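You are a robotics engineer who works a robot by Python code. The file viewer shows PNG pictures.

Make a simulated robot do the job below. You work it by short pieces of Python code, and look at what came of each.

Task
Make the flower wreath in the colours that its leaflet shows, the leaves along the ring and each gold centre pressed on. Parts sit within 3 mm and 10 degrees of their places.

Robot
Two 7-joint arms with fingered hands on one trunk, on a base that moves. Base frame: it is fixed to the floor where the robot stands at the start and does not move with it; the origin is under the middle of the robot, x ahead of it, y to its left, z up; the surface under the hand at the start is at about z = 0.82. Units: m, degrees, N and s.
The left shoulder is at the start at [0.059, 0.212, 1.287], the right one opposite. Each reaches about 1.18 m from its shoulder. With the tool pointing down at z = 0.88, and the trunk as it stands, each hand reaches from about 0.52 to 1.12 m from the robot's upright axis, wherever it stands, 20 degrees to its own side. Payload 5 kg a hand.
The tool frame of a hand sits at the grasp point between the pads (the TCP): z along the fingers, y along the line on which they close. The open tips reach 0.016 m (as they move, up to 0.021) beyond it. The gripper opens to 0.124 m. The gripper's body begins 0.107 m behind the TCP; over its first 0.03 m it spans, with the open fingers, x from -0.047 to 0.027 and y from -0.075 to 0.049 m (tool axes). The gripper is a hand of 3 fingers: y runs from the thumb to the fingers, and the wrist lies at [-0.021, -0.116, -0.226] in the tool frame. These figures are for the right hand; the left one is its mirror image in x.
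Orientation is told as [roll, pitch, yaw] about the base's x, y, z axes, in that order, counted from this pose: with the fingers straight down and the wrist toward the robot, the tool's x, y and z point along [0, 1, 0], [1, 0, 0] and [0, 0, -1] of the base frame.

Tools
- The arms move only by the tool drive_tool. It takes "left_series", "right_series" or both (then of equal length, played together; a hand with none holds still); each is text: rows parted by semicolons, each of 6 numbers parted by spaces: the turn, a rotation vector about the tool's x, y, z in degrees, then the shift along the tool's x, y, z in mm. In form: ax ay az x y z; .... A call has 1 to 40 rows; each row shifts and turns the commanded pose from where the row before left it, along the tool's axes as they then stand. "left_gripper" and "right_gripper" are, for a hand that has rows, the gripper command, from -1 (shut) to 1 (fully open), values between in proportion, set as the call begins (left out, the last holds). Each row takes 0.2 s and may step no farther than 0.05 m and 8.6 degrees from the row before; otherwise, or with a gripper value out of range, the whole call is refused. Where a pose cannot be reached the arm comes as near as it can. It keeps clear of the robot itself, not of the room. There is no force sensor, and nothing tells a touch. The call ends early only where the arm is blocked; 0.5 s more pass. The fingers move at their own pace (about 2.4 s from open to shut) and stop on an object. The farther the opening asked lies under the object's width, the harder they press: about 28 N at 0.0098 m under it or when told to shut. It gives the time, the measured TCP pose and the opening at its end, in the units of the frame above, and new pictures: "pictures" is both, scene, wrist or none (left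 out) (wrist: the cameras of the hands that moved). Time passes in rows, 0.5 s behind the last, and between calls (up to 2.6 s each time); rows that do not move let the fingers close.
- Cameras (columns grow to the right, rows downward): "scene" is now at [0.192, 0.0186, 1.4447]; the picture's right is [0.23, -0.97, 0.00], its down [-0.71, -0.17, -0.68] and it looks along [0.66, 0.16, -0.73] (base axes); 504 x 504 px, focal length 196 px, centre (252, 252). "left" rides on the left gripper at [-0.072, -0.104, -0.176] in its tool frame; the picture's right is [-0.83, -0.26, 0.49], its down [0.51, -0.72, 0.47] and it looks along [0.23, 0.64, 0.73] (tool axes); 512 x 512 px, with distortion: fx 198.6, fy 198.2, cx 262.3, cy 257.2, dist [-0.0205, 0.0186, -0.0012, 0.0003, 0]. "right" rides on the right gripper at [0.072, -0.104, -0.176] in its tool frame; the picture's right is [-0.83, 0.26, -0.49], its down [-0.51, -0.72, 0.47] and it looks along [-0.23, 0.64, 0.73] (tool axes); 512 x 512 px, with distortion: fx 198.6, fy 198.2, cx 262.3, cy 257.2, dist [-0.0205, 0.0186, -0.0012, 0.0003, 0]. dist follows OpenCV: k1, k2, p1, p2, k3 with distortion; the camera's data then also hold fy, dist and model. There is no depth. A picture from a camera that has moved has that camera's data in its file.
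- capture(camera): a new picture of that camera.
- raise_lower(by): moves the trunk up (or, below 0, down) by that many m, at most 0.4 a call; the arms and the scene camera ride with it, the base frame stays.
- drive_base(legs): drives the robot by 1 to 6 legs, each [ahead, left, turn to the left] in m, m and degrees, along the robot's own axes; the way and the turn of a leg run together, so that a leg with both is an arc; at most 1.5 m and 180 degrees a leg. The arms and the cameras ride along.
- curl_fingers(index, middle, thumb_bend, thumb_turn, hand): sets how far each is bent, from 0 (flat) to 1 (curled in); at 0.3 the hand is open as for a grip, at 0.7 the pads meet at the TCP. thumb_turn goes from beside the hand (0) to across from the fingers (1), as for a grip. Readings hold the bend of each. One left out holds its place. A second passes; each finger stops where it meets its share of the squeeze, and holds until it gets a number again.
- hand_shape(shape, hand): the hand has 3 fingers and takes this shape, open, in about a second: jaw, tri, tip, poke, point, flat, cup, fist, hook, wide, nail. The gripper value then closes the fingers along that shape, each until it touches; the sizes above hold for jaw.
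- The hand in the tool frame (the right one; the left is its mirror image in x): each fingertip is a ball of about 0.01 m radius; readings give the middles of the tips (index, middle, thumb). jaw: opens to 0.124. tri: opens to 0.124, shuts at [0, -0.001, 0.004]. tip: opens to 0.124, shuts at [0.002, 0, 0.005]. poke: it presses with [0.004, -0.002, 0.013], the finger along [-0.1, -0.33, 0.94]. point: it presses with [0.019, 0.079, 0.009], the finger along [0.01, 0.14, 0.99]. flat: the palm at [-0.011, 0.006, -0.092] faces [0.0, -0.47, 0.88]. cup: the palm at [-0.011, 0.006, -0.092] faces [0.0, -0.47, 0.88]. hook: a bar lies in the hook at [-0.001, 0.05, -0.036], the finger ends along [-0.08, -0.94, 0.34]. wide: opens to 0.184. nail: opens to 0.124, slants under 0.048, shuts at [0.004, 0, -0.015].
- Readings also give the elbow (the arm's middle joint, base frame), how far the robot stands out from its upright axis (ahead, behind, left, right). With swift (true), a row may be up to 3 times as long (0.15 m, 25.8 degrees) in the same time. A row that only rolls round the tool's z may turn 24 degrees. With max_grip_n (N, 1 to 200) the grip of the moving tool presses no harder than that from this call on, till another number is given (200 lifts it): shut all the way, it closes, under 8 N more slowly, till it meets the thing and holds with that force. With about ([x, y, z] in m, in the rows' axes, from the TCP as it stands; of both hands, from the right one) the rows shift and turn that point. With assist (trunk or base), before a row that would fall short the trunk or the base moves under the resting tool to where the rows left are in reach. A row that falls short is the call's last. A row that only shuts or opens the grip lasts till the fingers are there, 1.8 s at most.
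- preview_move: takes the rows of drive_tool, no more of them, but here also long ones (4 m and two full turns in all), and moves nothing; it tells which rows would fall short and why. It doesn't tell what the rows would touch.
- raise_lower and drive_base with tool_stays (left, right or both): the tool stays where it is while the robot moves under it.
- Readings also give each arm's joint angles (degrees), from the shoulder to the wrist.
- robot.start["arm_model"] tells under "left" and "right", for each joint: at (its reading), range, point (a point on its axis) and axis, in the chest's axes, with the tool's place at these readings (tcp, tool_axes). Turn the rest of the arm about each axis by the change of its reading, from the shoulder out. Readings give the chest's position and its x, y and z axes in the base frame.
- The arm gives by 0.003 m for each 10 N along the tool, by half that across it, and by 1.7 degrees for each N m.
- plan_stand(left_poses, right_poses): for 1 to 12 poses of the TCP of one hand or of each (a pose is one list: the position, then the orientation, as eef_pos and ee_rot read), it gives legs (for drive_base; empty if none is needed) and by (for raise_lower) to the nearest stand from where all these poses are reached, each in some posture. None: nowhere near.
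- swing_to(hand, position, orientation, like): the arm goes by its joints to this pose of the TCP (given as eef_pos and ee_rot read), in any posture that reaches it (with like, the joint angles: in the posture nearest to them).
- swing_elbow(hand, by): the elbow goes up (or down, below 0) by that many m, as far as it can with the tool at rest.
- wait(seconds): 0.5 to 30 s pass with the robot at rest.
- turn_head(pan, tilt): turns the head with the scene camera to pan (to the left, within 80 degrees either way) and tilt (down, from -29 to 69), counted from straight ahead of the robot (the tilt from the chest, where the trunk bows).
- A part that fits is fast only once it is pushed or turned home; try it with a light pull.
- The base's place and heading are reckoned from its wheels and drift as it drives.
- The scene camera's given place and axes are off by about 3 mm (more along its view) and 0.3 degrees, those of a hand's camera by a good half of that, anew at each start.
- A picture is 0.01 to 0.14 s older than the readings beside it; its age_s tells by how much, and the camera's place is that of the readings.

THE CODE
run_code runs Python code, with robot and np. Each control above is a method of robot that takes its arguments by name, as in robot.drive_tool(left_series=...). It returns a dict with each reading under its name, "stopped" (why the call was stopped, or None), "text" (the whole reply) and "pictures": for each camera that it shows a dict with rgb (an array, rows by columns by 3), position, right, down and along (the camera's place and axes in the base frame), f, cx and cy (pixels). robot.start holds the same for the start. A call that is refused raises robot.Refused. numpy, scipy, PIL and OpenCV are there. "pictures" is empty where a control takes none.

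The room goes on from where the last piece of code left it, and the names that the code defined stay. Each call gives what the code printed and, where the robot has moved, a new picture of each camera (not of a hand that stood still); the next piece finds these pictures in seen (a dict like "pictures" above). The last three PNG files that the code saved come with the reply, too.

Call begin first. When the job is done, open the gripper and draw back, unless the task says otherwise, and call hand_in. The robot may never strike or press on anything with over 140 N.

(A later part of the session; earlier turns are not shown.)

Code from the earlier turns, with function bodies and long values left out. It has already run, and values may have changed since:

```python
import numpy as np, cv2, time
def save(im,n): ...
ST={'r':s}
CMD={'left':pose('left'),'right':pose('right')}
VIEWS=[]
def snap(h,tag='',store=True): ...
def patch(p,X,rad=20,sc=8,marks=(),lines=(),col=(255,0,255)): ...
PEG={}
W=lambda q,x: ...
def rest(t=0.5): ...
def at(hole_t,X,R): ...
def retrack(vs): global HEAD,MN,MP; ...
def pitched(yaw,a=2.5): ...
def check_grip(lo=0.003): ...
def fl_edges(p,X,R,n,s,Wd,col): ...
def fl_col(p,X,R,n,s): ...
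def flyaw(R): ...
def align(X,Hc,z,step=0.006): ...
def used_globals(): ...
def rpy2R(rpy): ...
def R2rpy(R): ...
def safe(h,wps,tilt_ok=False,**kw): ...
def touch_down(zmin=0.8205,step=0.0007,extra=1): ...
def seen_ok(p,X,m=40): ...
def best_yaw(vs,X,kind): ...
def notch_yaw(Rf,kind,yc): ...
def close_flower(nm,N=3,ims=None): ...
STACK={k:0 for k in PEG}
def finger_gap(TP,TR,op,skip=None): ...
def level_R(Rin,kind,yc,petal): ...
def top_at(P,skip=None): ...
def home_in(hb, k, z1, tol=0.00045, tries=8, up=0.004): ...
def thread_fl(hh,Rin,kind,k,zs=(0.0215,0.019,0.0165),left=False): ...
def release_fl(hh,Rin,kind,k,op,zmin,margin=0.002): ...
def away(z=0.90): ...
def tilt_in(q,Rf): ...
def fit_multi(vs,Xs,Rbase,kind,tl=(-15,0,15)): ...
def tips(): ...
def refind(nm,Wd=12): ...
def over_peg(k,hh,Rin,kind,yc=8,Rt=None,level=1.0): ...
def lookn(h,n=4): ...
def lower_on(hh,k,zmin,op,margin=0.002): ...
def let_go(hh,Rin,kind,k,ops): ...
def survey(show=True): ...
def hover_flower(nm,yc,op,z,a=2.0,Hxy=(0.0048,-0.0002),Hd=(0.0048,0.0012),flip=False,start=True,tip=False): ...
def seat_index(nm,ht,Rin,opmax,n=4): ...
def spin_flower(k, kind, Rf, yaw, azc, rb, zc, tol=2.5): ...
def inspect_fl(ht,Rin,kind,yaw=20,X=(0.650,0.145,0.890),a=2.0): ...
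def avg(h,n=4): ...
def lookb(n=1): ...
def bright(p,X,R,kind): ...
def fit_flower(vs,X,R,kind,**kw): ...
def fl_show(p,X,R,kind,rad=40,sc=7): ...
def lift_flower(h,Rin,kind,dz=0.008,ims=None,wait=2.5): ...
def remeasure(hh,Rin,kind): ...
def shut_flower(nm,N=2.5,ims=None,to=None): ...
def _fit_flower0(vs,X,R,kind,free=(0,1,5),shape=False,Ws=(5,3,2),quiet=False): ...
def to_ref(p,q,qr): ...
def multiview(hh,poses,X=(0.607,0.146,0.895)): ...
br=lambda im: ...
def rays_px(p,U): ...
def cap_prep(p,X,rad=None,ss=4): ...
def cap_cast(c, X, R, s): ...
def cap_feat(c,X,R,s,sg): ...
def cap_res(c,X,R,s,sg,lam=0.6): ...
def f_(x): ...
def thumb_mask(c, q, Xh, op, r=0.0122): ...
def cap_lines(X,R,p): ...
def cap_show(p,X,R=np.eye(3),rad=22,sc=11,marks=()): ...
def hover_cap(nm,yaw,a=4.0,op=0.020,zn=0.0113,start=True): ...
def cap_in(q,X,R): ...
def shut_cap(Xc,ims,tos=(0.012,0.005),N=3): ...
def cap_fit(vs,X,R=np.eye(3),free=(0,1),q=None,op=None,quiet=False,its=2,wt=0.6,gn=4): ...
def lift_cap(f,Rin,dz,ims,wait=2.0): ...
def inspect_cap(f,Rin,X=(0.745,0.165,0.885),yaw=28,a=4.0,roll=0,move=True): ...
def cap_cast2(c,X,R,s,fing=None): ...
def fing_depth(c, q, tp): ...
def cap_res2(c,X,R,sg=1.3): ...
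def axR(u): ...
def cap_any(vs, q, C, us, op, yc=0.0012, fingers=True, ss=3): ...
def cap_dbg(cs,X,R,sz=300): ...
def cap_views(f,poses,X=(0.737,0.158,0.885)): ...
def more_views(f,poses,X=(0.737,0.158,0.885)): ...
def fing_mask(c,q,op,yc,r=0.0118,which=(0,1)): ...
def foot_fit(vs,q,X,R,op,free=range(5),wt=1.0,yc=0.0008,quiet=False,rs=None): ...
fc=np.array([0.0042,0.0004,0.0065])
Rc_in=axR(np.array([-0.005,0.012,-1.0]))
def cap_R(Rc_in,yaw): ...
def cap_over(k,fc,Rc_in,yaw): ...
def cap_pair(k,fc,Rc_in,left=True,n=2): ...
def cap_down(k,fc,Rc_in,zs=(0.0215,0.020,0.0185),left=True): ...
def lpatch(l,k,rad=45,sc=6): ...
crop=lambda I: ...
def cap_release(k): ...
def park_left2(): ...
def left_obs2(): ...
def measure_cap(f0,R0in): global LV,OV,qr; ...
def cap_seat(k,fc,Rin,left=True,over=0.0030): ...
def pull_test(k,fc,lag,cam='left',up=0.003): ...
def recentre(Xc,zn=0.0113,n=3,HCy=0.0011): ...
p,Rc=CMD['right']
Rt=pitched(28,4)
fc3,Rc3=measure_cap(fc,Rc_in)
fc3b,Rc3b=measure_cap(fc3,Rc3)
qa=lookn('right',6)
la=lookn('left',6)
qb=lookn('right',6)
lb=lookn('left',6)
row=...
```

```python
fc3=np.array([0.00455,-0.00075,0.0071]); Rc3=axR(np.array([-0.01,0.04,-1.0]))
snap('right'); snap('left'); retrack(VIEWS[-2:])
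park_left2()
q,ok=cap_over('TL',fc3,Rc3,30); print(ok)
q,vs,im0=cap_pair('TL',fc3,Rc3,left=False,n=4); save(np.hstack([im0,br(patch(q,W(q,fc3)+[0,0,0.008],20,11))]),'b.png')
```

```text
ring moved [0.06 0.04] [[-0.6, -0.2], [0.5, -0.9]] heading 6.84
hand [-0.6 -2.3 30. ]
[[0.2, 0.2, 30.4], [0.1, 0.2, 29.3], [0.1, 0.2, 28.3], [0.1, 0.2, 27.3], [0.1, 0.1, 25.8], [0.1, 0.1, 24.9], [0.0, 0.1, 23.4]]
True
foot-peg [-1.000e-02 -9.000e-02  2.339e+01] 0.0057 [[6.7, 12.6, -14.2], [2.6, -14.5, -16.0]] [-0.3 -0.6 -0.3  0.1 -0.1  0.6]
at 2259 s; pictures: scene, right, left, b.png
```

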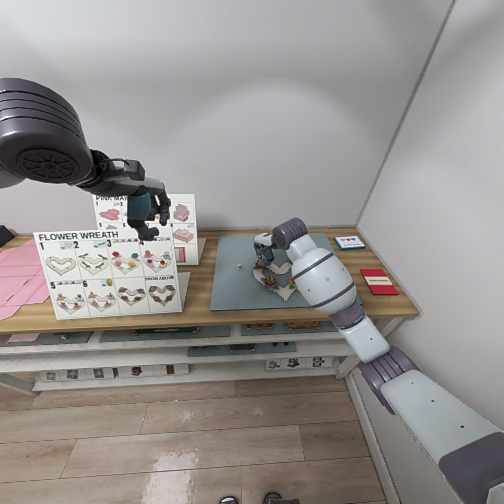

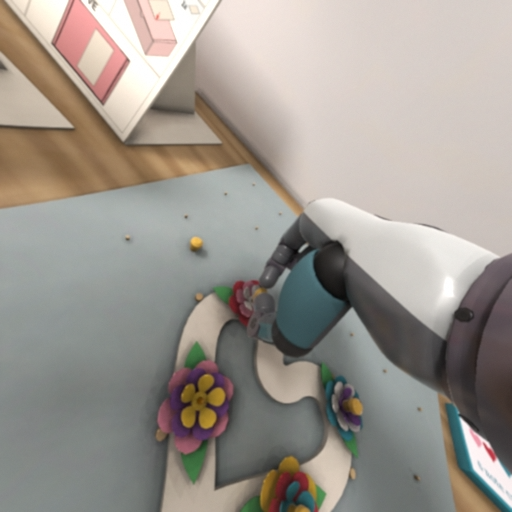

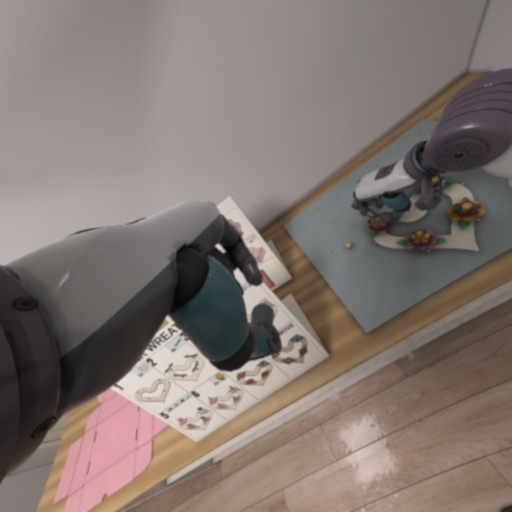

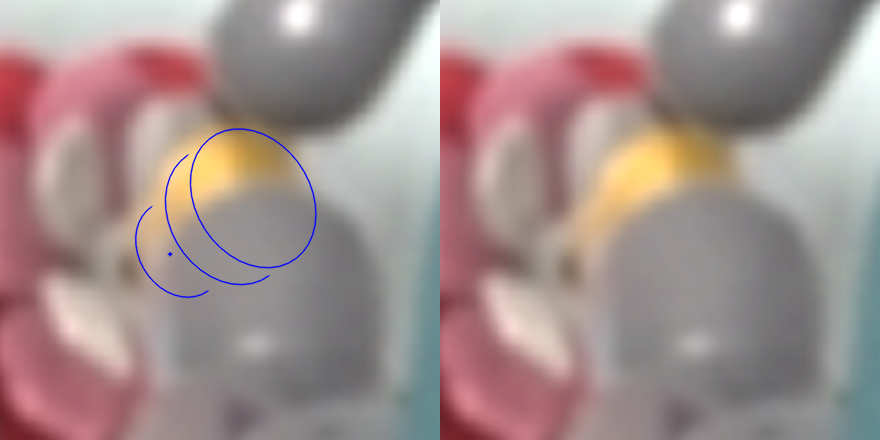

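```python
print(STACK, CMD['right'][0])
q,vs,im0=cap_pair('TL',fc3,Rc3,left=False,n=4); save(np.hstack([im0,br(patch(q,W(q,fc3)+[0,0,0.008],20,11))]),'b.png')
```

```text
{'TL': 3, 'TR': 4, 'BL': 3, 'BR': 4} [0.68258842 0.24476057 0.86529396]
foot-peg [-2.00e-02 -9.00e-02  2.34e+01] 0.0057 [[6.7, 12.6, -14.2], [2.6, -14.5, -16.0]] [-0.3 -0.6 -0.3  0.1 -0.1  0.6]
at 2259 s; pictures: b.png
```

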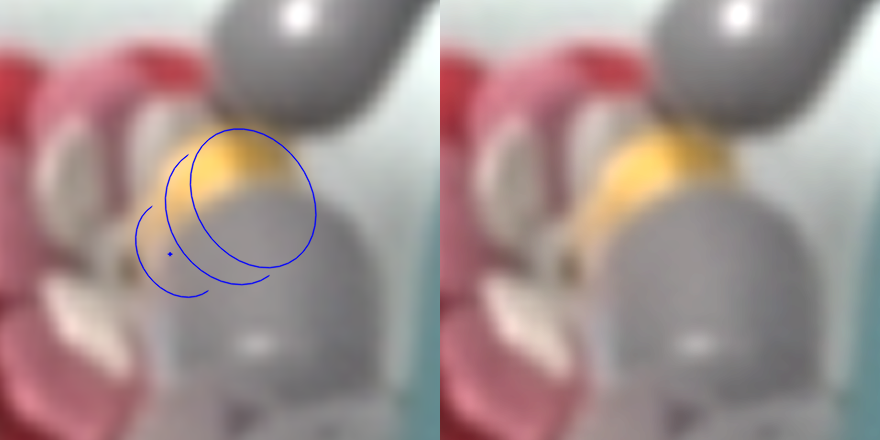

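```python
h,lag=cap_seat('TL',fc3,Rc3,left=False)
```

```text
foot [-0.06, -0.04, 22.45] lag 0.1 0.0057 [[0.0, 0.0, 0.0], [0.0, 0.0, 0.0]] 0.1
foot [-0.01, -0.05, 21.22] lag -0.2 0.0057 [[0.0, 0.0, 0.0], [0.0, 0.0, 0.0]] 0.1
foot [0.89, 0.03, 20.31] lag -0.1 0.0057 [[0.0, 0.0, 0.0], [0.0, 0.0, 0.0]] 0.09
foot [0.81, 0.02, 19.57] lag 0.2 0.0057 [[0.0, 0.0, 0.0], [0.0, 0.0, 0.0]] 0.09
foot [0.81, 0.0, 18.52] lag 0.1 0.0057 [[0.0, 0.0, 0.0], [0.0, 0.0, 0.0]] 0.11
foot [0.83, -1.0, 17.54] lag 0.2 0.0057 [[0.0, 0.0, 0.0], [0.0, 0.0, 0.0]] 0.11
foot [0.82, -0.94, 16.42] lag 0.0 0.0057 [[0.0, 0.0, 0.0], [0.0, 0.0, 0.0]] 0.11
foot [0.78, -0.88, 16.03] lag 0.6 0.0054 [[-1.5, 0.9, 0.5], [0.1, 0.8, -0.9]] 0.11
foot [0.47, -0.93, 16.0] lag 1.6 0.0065 [[-0.3, 0.9, -0.4], [0.8, -0.3, -0.6]] 0.1
foot [0.48, -0.94, 15.83] lag 2.4 0.0068 [[-0.3, 0.9, -0.4], [0.8, -0.3, -0.6]] 0.12
foot [0.52, -0.96, 15.57] lag 3.2 0.0074 [[-0.3, 0.9, -0.4], [0.8, -0.3, -0.6]] 0.1
at 2270 s; pictures: scene, right, a.png
```

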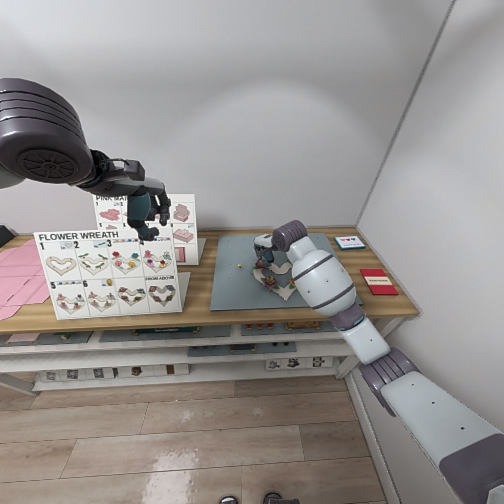

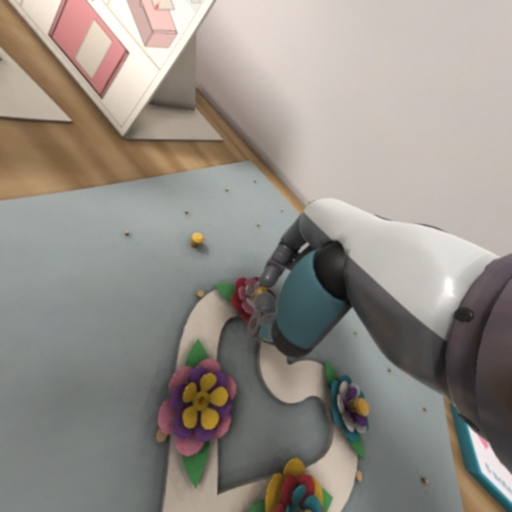

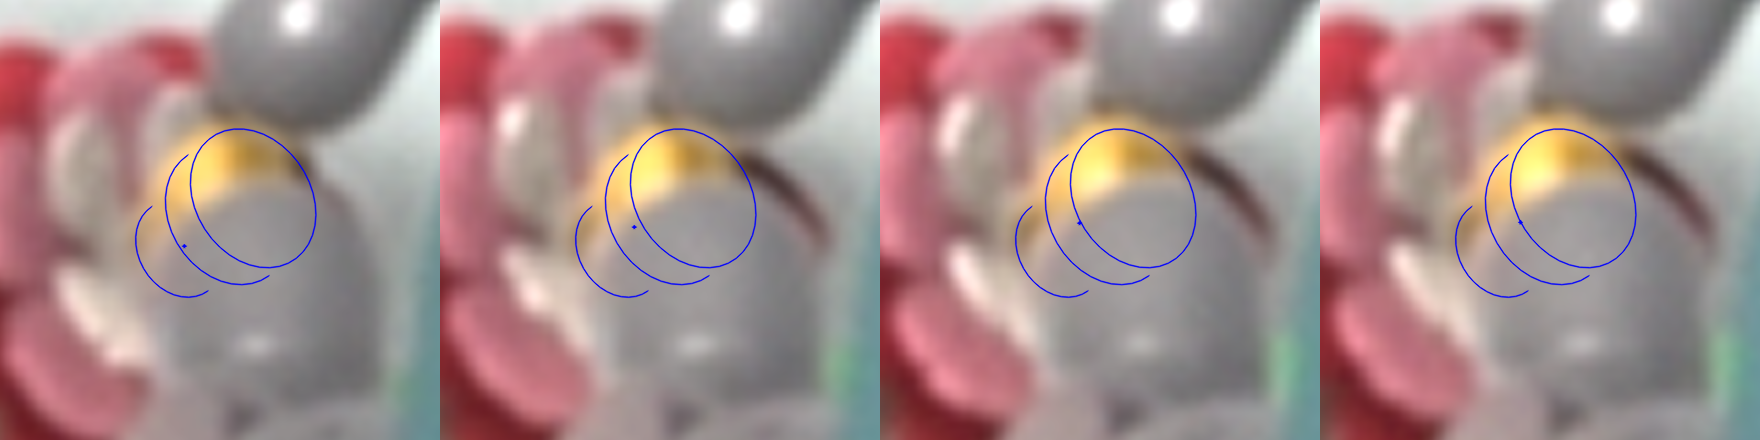

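```python
pull_test('TL',fc3,lag,cam='right',up=0.006)
```

```text
hand rise (readings) 4.7 ring fit med 0.11 0.2 0.0064
at 2275 s; pictures: scene, b.png
```

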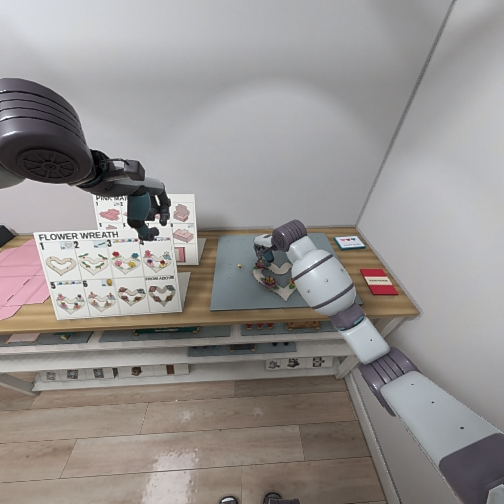

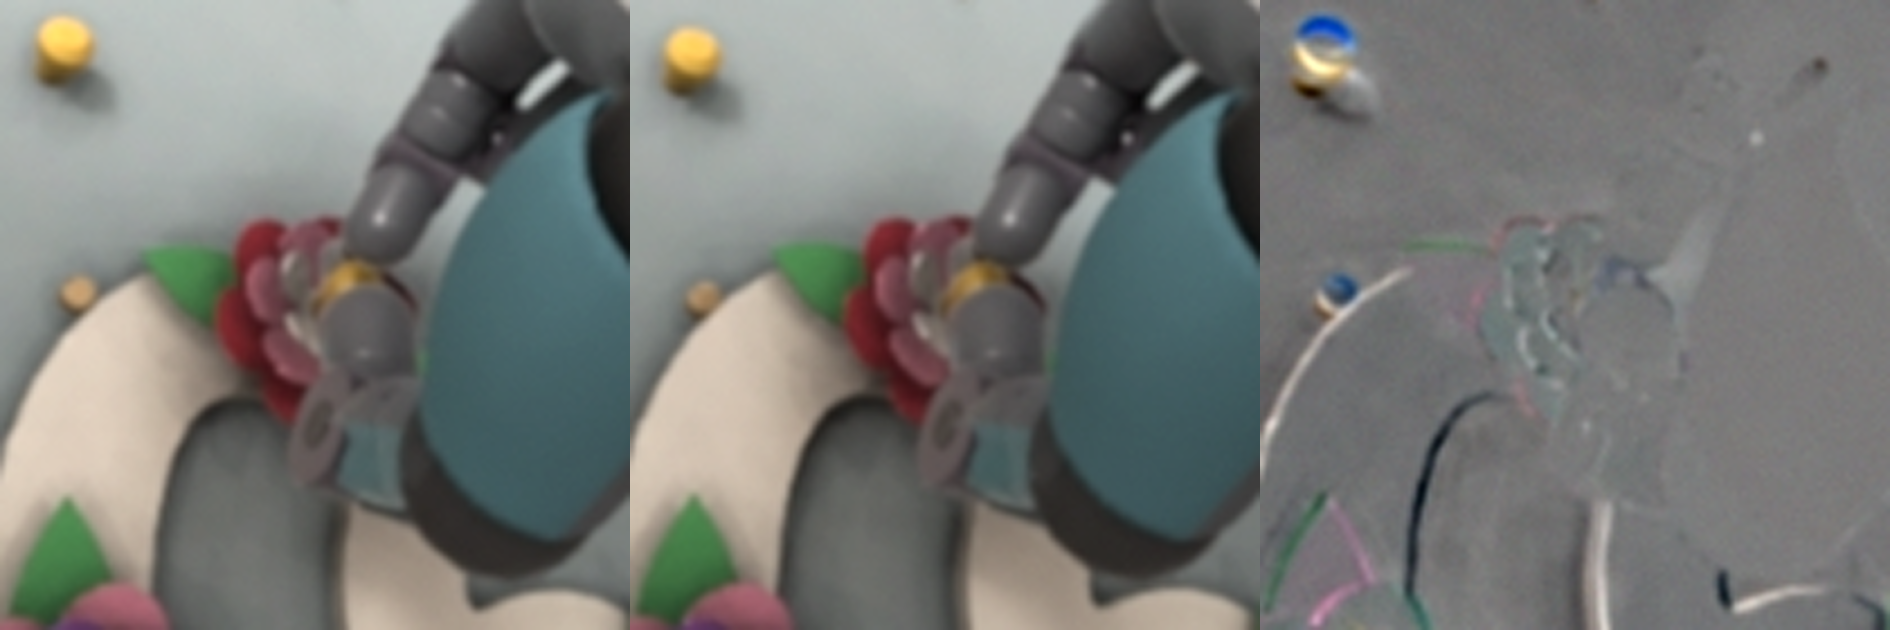

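```python
cap_release('TL')
Rt=pitched(25,2.0)
safe('right',[([0.672,0.335,0.91],Rt,0.03)],quiet=True)
q,Xc,ims=hover_cap('a',25,a=2.0)
Xc=recentre(Xc)
```

```text
op 0.0192
  !! fit right 137 0.13 [ 0.5 -1.3 -0.7  0.8  0.3  2.8]
ring after lift 137 0.13 [ 0.5 -1.3 -0.7  0.8  0.3  2.8]
right at [0.6759, 0.3384, 0.8858] [0.1, -1.9, 24.9] op 0.0192 j [58.0, 11.8, -33.4, 97.0, 18.0, -82.4, 19.3] gaps 0.254 0.08 0.129
cap foot [672.32 341.75 829.3 ] lean x/y deg [0. 0.] rms 1.7 sd [0.08 0.05]
106 axis in tool [ 7.4 -1.1] nail h 35.9 rms 3.5 | 109 axis in tool [3.7 1.5] nail h 25.9 rms 2.0 | 108 axis in tool [3.6 1.6] nail h 21.3 rms 2.2 | 108 axis in tool [3.5 1.3] nail h 16.6 rms 2.2 | 107 axis in tool [3.6 1.5] nail h 13.9 rms 2.2 | 104 axis in tool [3.6 1.5] nail h 11.6 rms 2.3 | 
 0.0192 [0.6736, 0.339, 0.835] [[4.9, 19.9, -13.5], [3.0, -20.8, -16.6]]
104 axis in tool [3.6 1.5] nail h 11.6 cmd z 0.833
at 2294 s; pictures: scene, right, a.png
```

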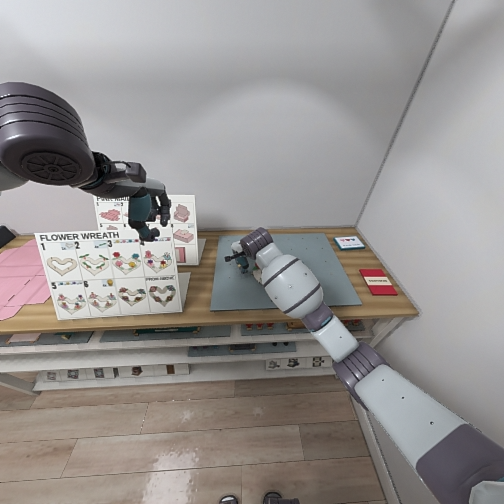

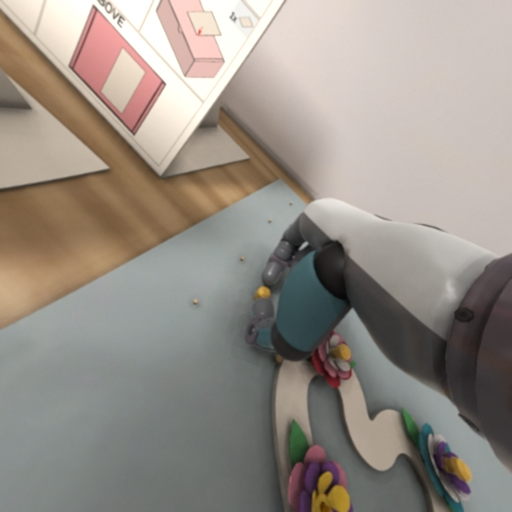

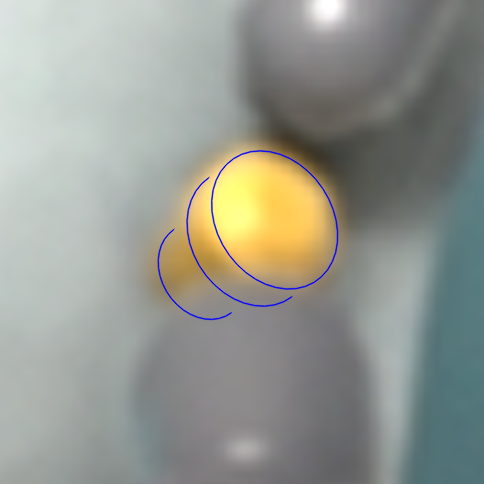

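```python
q,f,Rin=shut_cap(Xc,ims)
q=lift_cap(np.array([0.0040,0.0009,0.0058]),Rc_in,0.005,ims,10.0)
```

```text
cap foot [673.72 341.78 829.3 ] lean x/y deg [-1.6  0.1] rms 3.0 sd [0.31 0.15 0.59 0.86]
op 0.0134 [[5.3, 15.8, -15.2], [3.2, -17.5, -16.5]] foot in tool [3.3 1.6 5.6] head in tool [ 3.6  1.7 -6.4] lean [-1.4  0.8]
cap foot [673.83 343.48 829.32] lean x/y deg [-3.6  0.1] rms 3.5 sd [0.53 0.22 0.76 1.1 ]
op 0.0083 [[5.7, 12.8, -14.9], [3.9, -14.4, -17.0]] foot in tool [3.  1.3 5.5] head in tool [ 3.4  1.1 -6.5] lean [-3.2  1.6]
cap foot [673.76 340.46 833.22] lean x/y deg [-3.2 -2.1] rms 3.8 sd [0.67 0.24 0.85 1.45]
op 0.0083 head in tool [ 3.1  1.2 -6.2] foot [3.1 1.6 5.8] lean [-3.8 -0.5]
at 2310 s; pictures: scene, right, a.png
```

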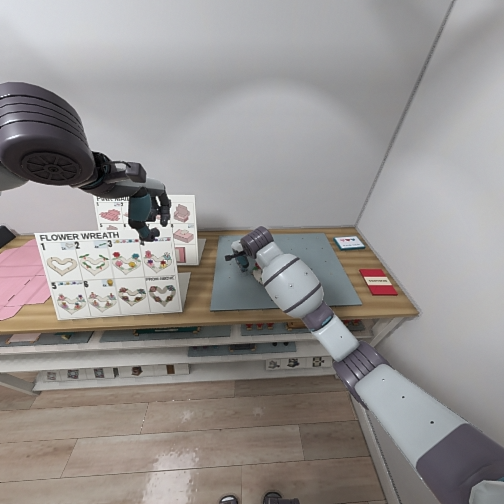

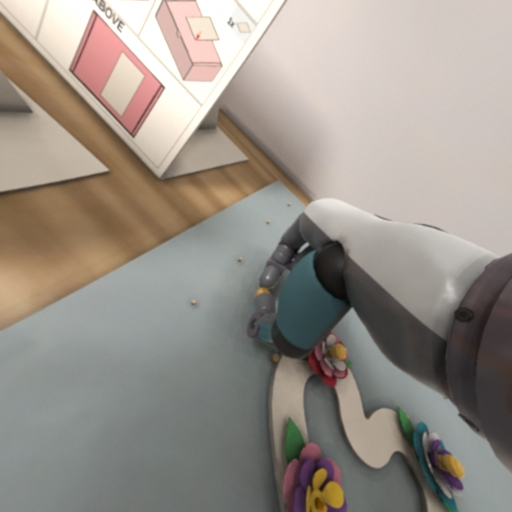

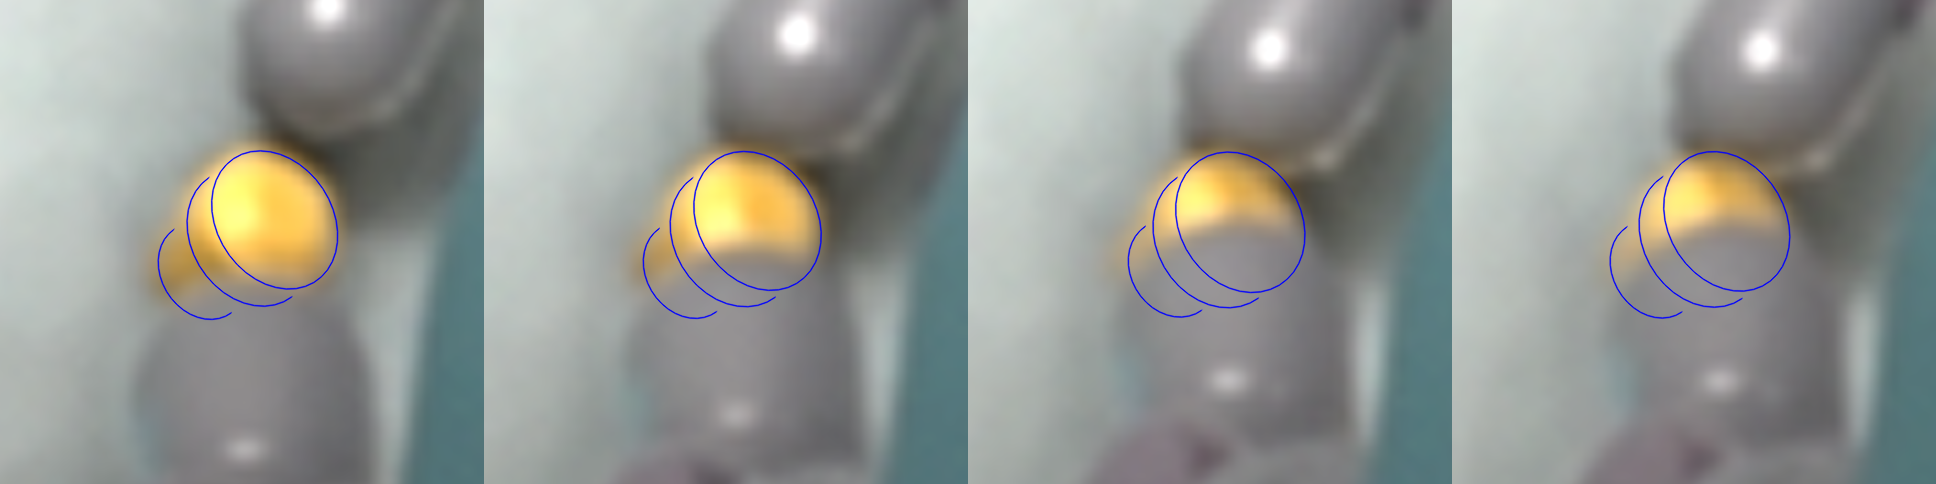

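```python
p,Rc=CMD['right']; Rt=pitched(28,4)
safe('right',[(np.r_[p[:2],0.865],Rc,0.008),(np.r_[p[:2],0.898],Rc,0.015),([0.765,0.30,0.898],Rt,0.025),(at(fc,(0.765,0.15,0.889),Rt),Rt,0.025)],quiet=True); check_grip(0.0045)
left_obs2()
fc4,Rc4=measure_cap(fc,Rc_in); print(fc4)
```

```text
left at [0.7158, 0.2676, 0.9169] [0.1, -0.2, -24.9] op 0.0233 j [106.8, 25.2, -99.3, 87.2, 60.2, -47.8, 42.9] gaps 0.144 0.216 0.033
16 2 151 160 0.11 0.07 0.0083 [[5.7, 12.8, -14.9], [3.9, -14.4, -17.0]]
16 32 166 160 0.09 0.08 0.0083 [[5.7, 12.8, -14.9], [3.9, -14.4, -17.0]]
16 62 178 164 0.08 0.08 0.0083 [[5.7, 12.8, -14.9], [3.9, -14.4, -17.0]]
0 32 159 157 0.13 0.07 0.0083 [[5.7, 12.8, -14.9], [3.9, -14.4, -17.0]]
foot in tool [ 3.82 -0.47  6.45] axis [-0.047  0.046 -0.998] drs 0.0 rms 1.7 sd [0.13 0.17 0.17 0.21 0.19]
foot in tool [ 4.37 -0.59  6.05] axis [-0.051  0.059 -0.997] drs 0.0 rms 2.0 sd [0.14 0.16 0.16 0.16 0.2 ]
[ 0.00415028 -0.00054362  0.00621379]
at 2336 s; pictures: scene, right, left, b.png
```

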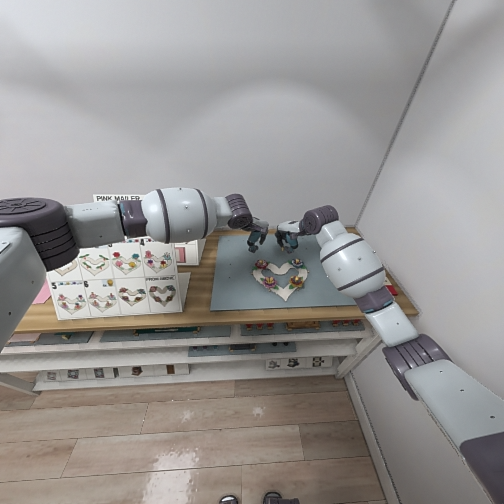

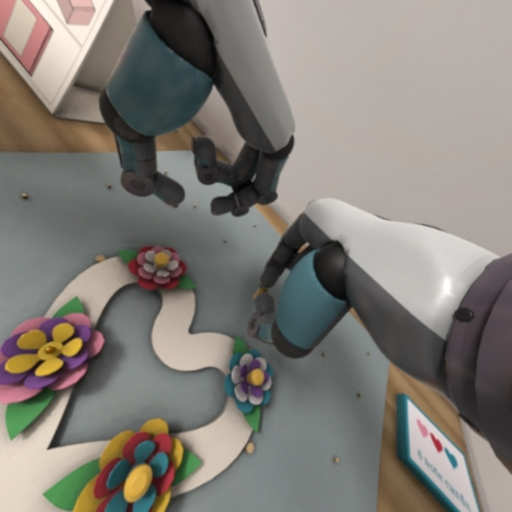

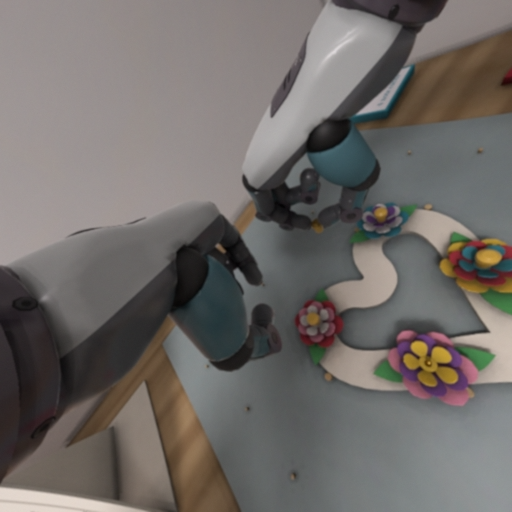

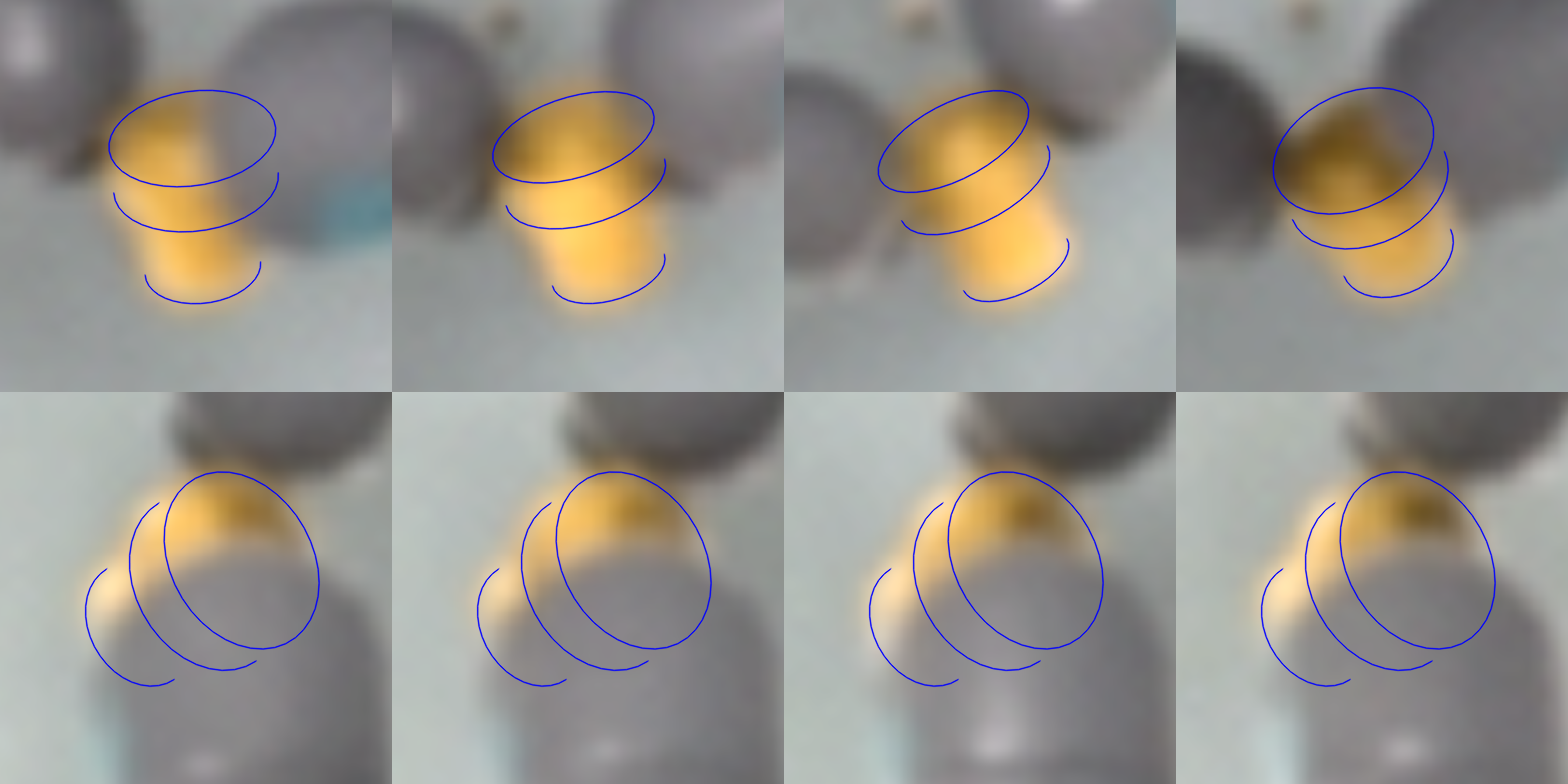

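```python
snap('right'); snap('left'); retrack(VIEWS[-2:])
park_left2()
q,ok=cap_over('BL',fc4,Rc4,15); print(ok)
q,vs,im0=cap_pair('BL',fc4,Rc4,left=False,n=4); save(np.hstack([im0,br(patch(q,W(q,fc4)+[0,0,0.008],20,11))]),'b.png')
```

```text
ring moved [-0.3  -0.32] [[-0.9, 1.0], [0.6, 0.4]] heading 6.53
hand [-2.9 -3.4 15.1]
[[0.1, 0.4, 30.9], [0.0, 0.5, 29.7], [-0.0, 0.5, 28.6], [0.2, -0.4, 27.5], [0.2, 0.0, 26.3], [0.1, 0.0, 25.0], [0.1, -0.1, 23.7]]
True
foot-peg [-0.08  0.08 23.7 ] 0.0083 [[5.7, 12.8, -14.9], [3.9, -14.4, -17.0]] [ 0.6 -1.7  0.4  0.4  0.2  0.4]
at 2357 s; pictures: scene, right, left, b.png
```

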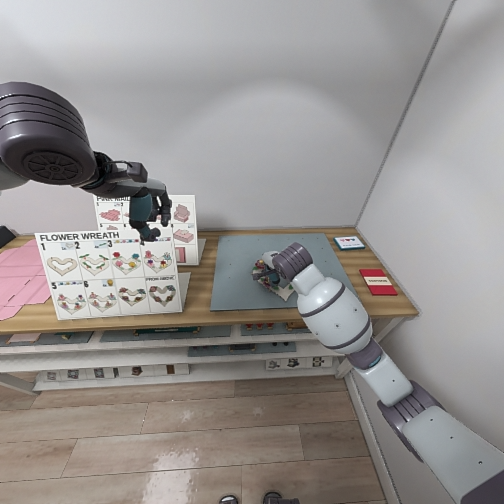

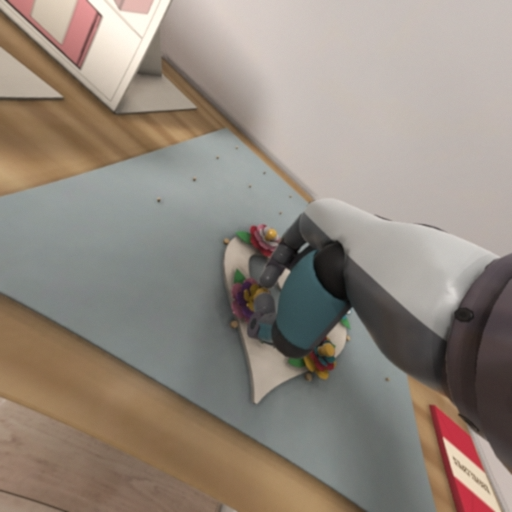

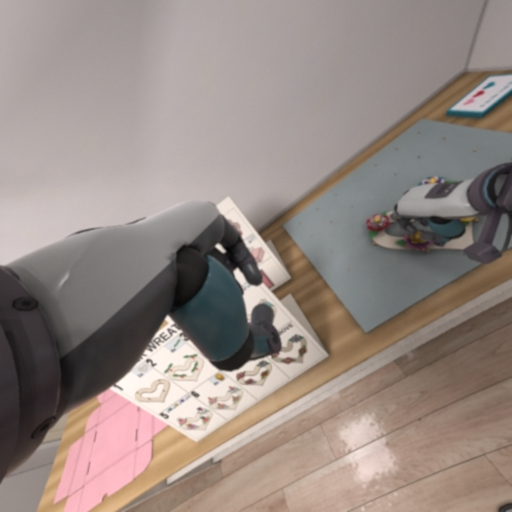

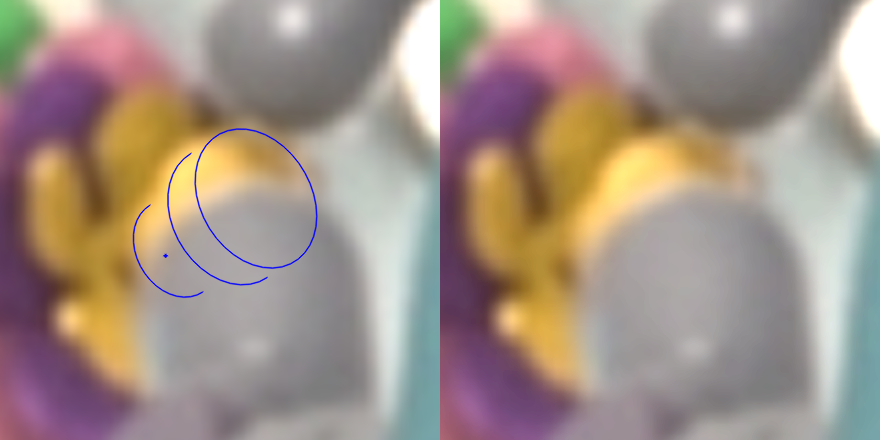

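```python
h,lag=cap_seat('BL',fc4,Rc4,left=False)
```

```text
foot [-0.1, 0.02, 22.68] lag -0.1 0.0083 [[0.0, 0.0, 0.0], [0.0, 0.0, 0.0]] 0.07
foot [-0.18, -0.0, 21.76] lag 0.0 0.0083 [[0.0, 0.0, 0.0], [0.0, 0.0, 0.0]] 0.06
foot [-0.1, -0.07, 20.56] lag -0.2 0.0083 [[0.0, 0.0, 0.0], [0.0, 0.0, 0.0]] 0.08
foot [-0.07, -0.09, 19.51] lag -0.2 0.0083 [[0.0, 0.0, 0.0], [0.0, 0.0, 0.0]] 0.1
foot [-0.17, 0.07, 18.83] lag 0.1 0.0083 [[0.0, 0.0, 0.0], [0.0, 0.0, 0.0]] 0.08
foot [-0.17, 0.05, 17.79] lag 0.1 0.0083 [[0.0, 0.0, 0.0], [0.0, 0.0, 0.0]] 0.08
foot [-0.08, -0.05, 16.63] lag -0.1 0.0083 [[0.0, 0.0, 0.0], [0.0, 0.0, 0.0]] 0.06
foot [0.14, -0.52, 16.73] lag 1.0 0.0088 [[0.0, 0.0, 0.0], [0.0, 0.0, 0.0]] 0.08
foot [0.22, -0.27, 16.38] lag 1.6 0.0088 [[0.0, 0.0, 0.0], [-2.3, -0.5, -0.3]] 0.06
foot [0.17, 0.06, 16.13] lag 2.4 0.0091 [[0.0, 0.0, 0.0], [-2.3, -0.5, -0.3]] 0.09
foot [0.16, 0.22, 16.01] lag 3.3 0.0092 [[0.0, 0.0, 0.0], [-2.3, -0.5, -0.3]] 0.09
at 2367 s; pictures: scene, right, a.png
```

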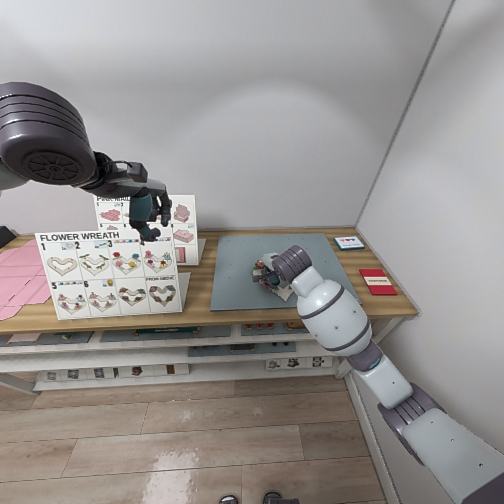

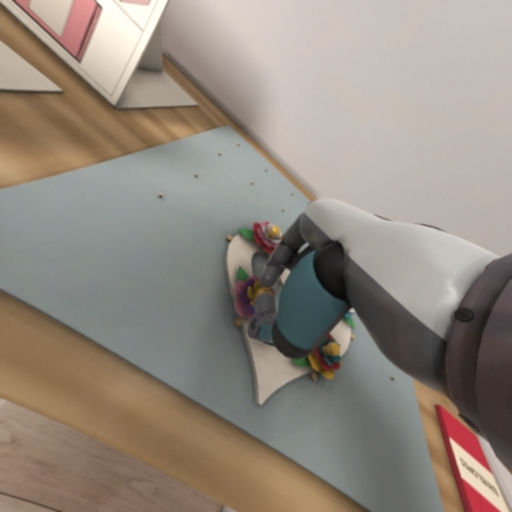

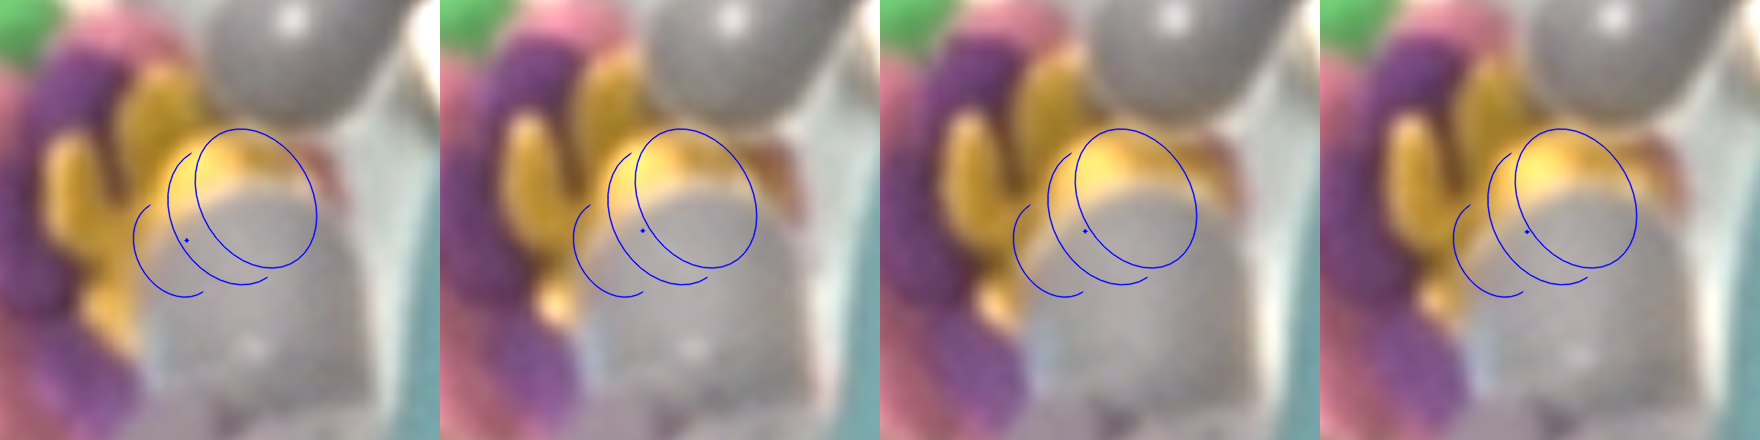

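```python
pull_test('BL',fc4,lag,cam='right',up=0.006)
```

```text
hand rise (readings) 4.5 ring fit med 0.08 0.15 0.008
at 2373 s; pictures: scene, b.png
```

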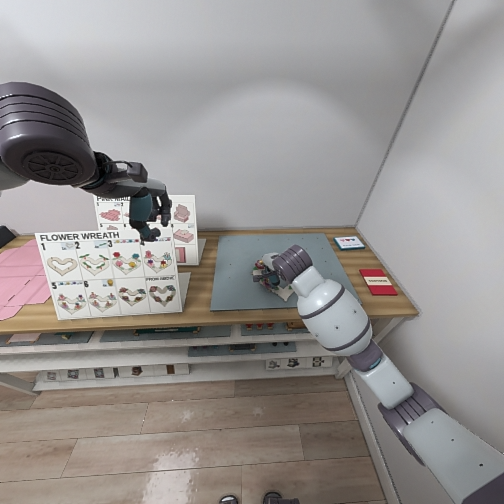

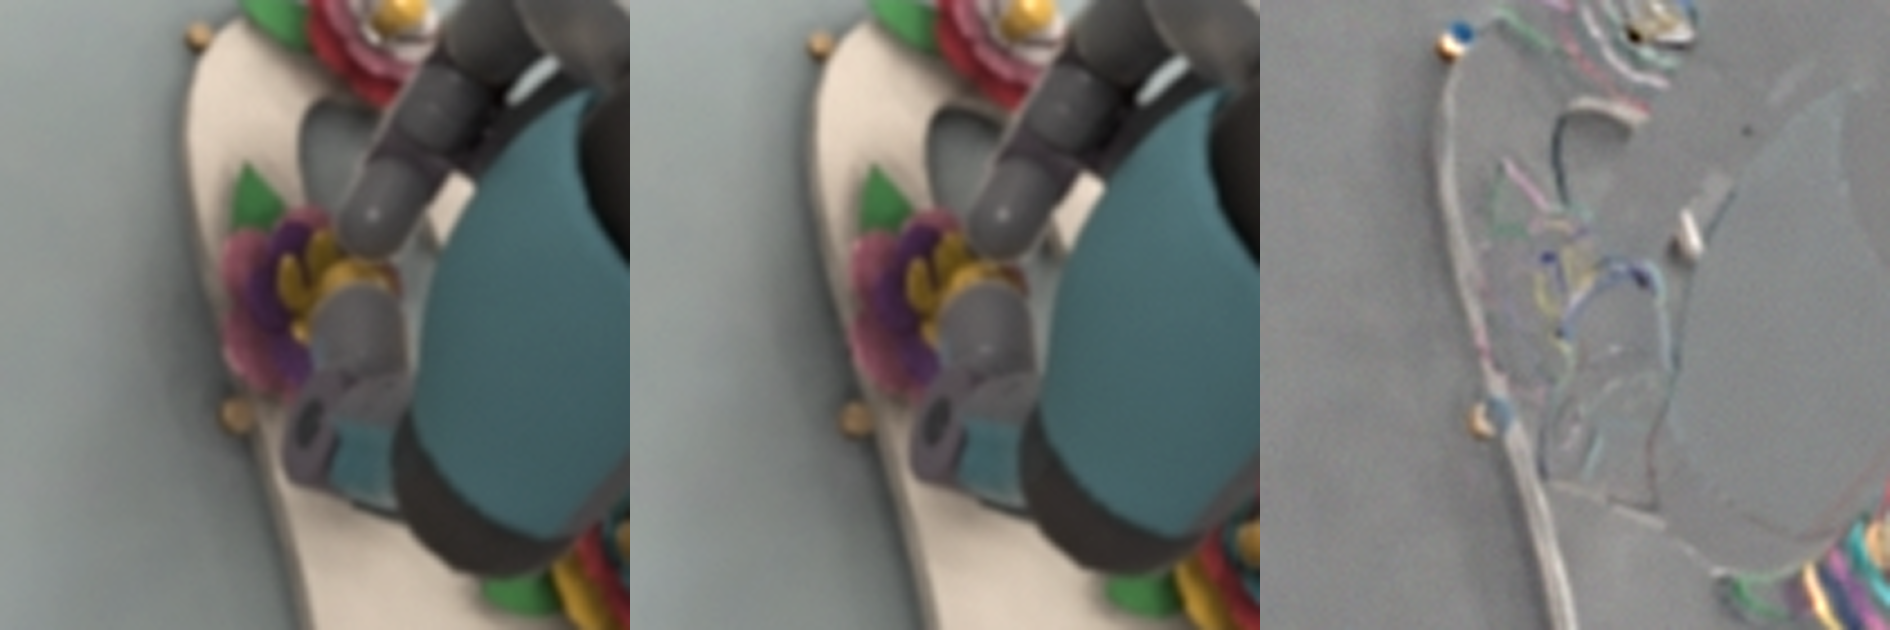

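```python
cap_release('BL')
q,l=survey()
rows=[]
for k in PEG:
    Xs=PEG[k]+[0,0,0.016]
    rows.append(np.vstack([cap_show(p,Xs,np.eye(3),24,10) for p in (q,l)]))
save(np.hstack(rows),'b.png')
```

```text
op 0.0201
ring after lift 90 0.09 [ 2.1 -0.2 -0.1  0.9 -0.4 -0.2]
tuck 0.092 -> 0.167
left at [0.622, 0.3192, 0.9407] [0.1, 0.1, -25.2] op 0.0233 j [109.3, 36.8, -100.4, 105.7, 55.9, -51.7, 49.8] gaps 0.151 0.239 0.066
ring moved [0.01 0.04] [[-2.1, -0.1], [-1.9, 0.9]] heading 6.56
195 0.06 [ 0.1  0.5 -0.1  0.2 -0.1  0.2] 186 0.06 [-0.1 -0.4 -0.4  0.1 -0.1 -0.6]
at 2390 s; pictures: scene, right, left, a.png, b.png
```

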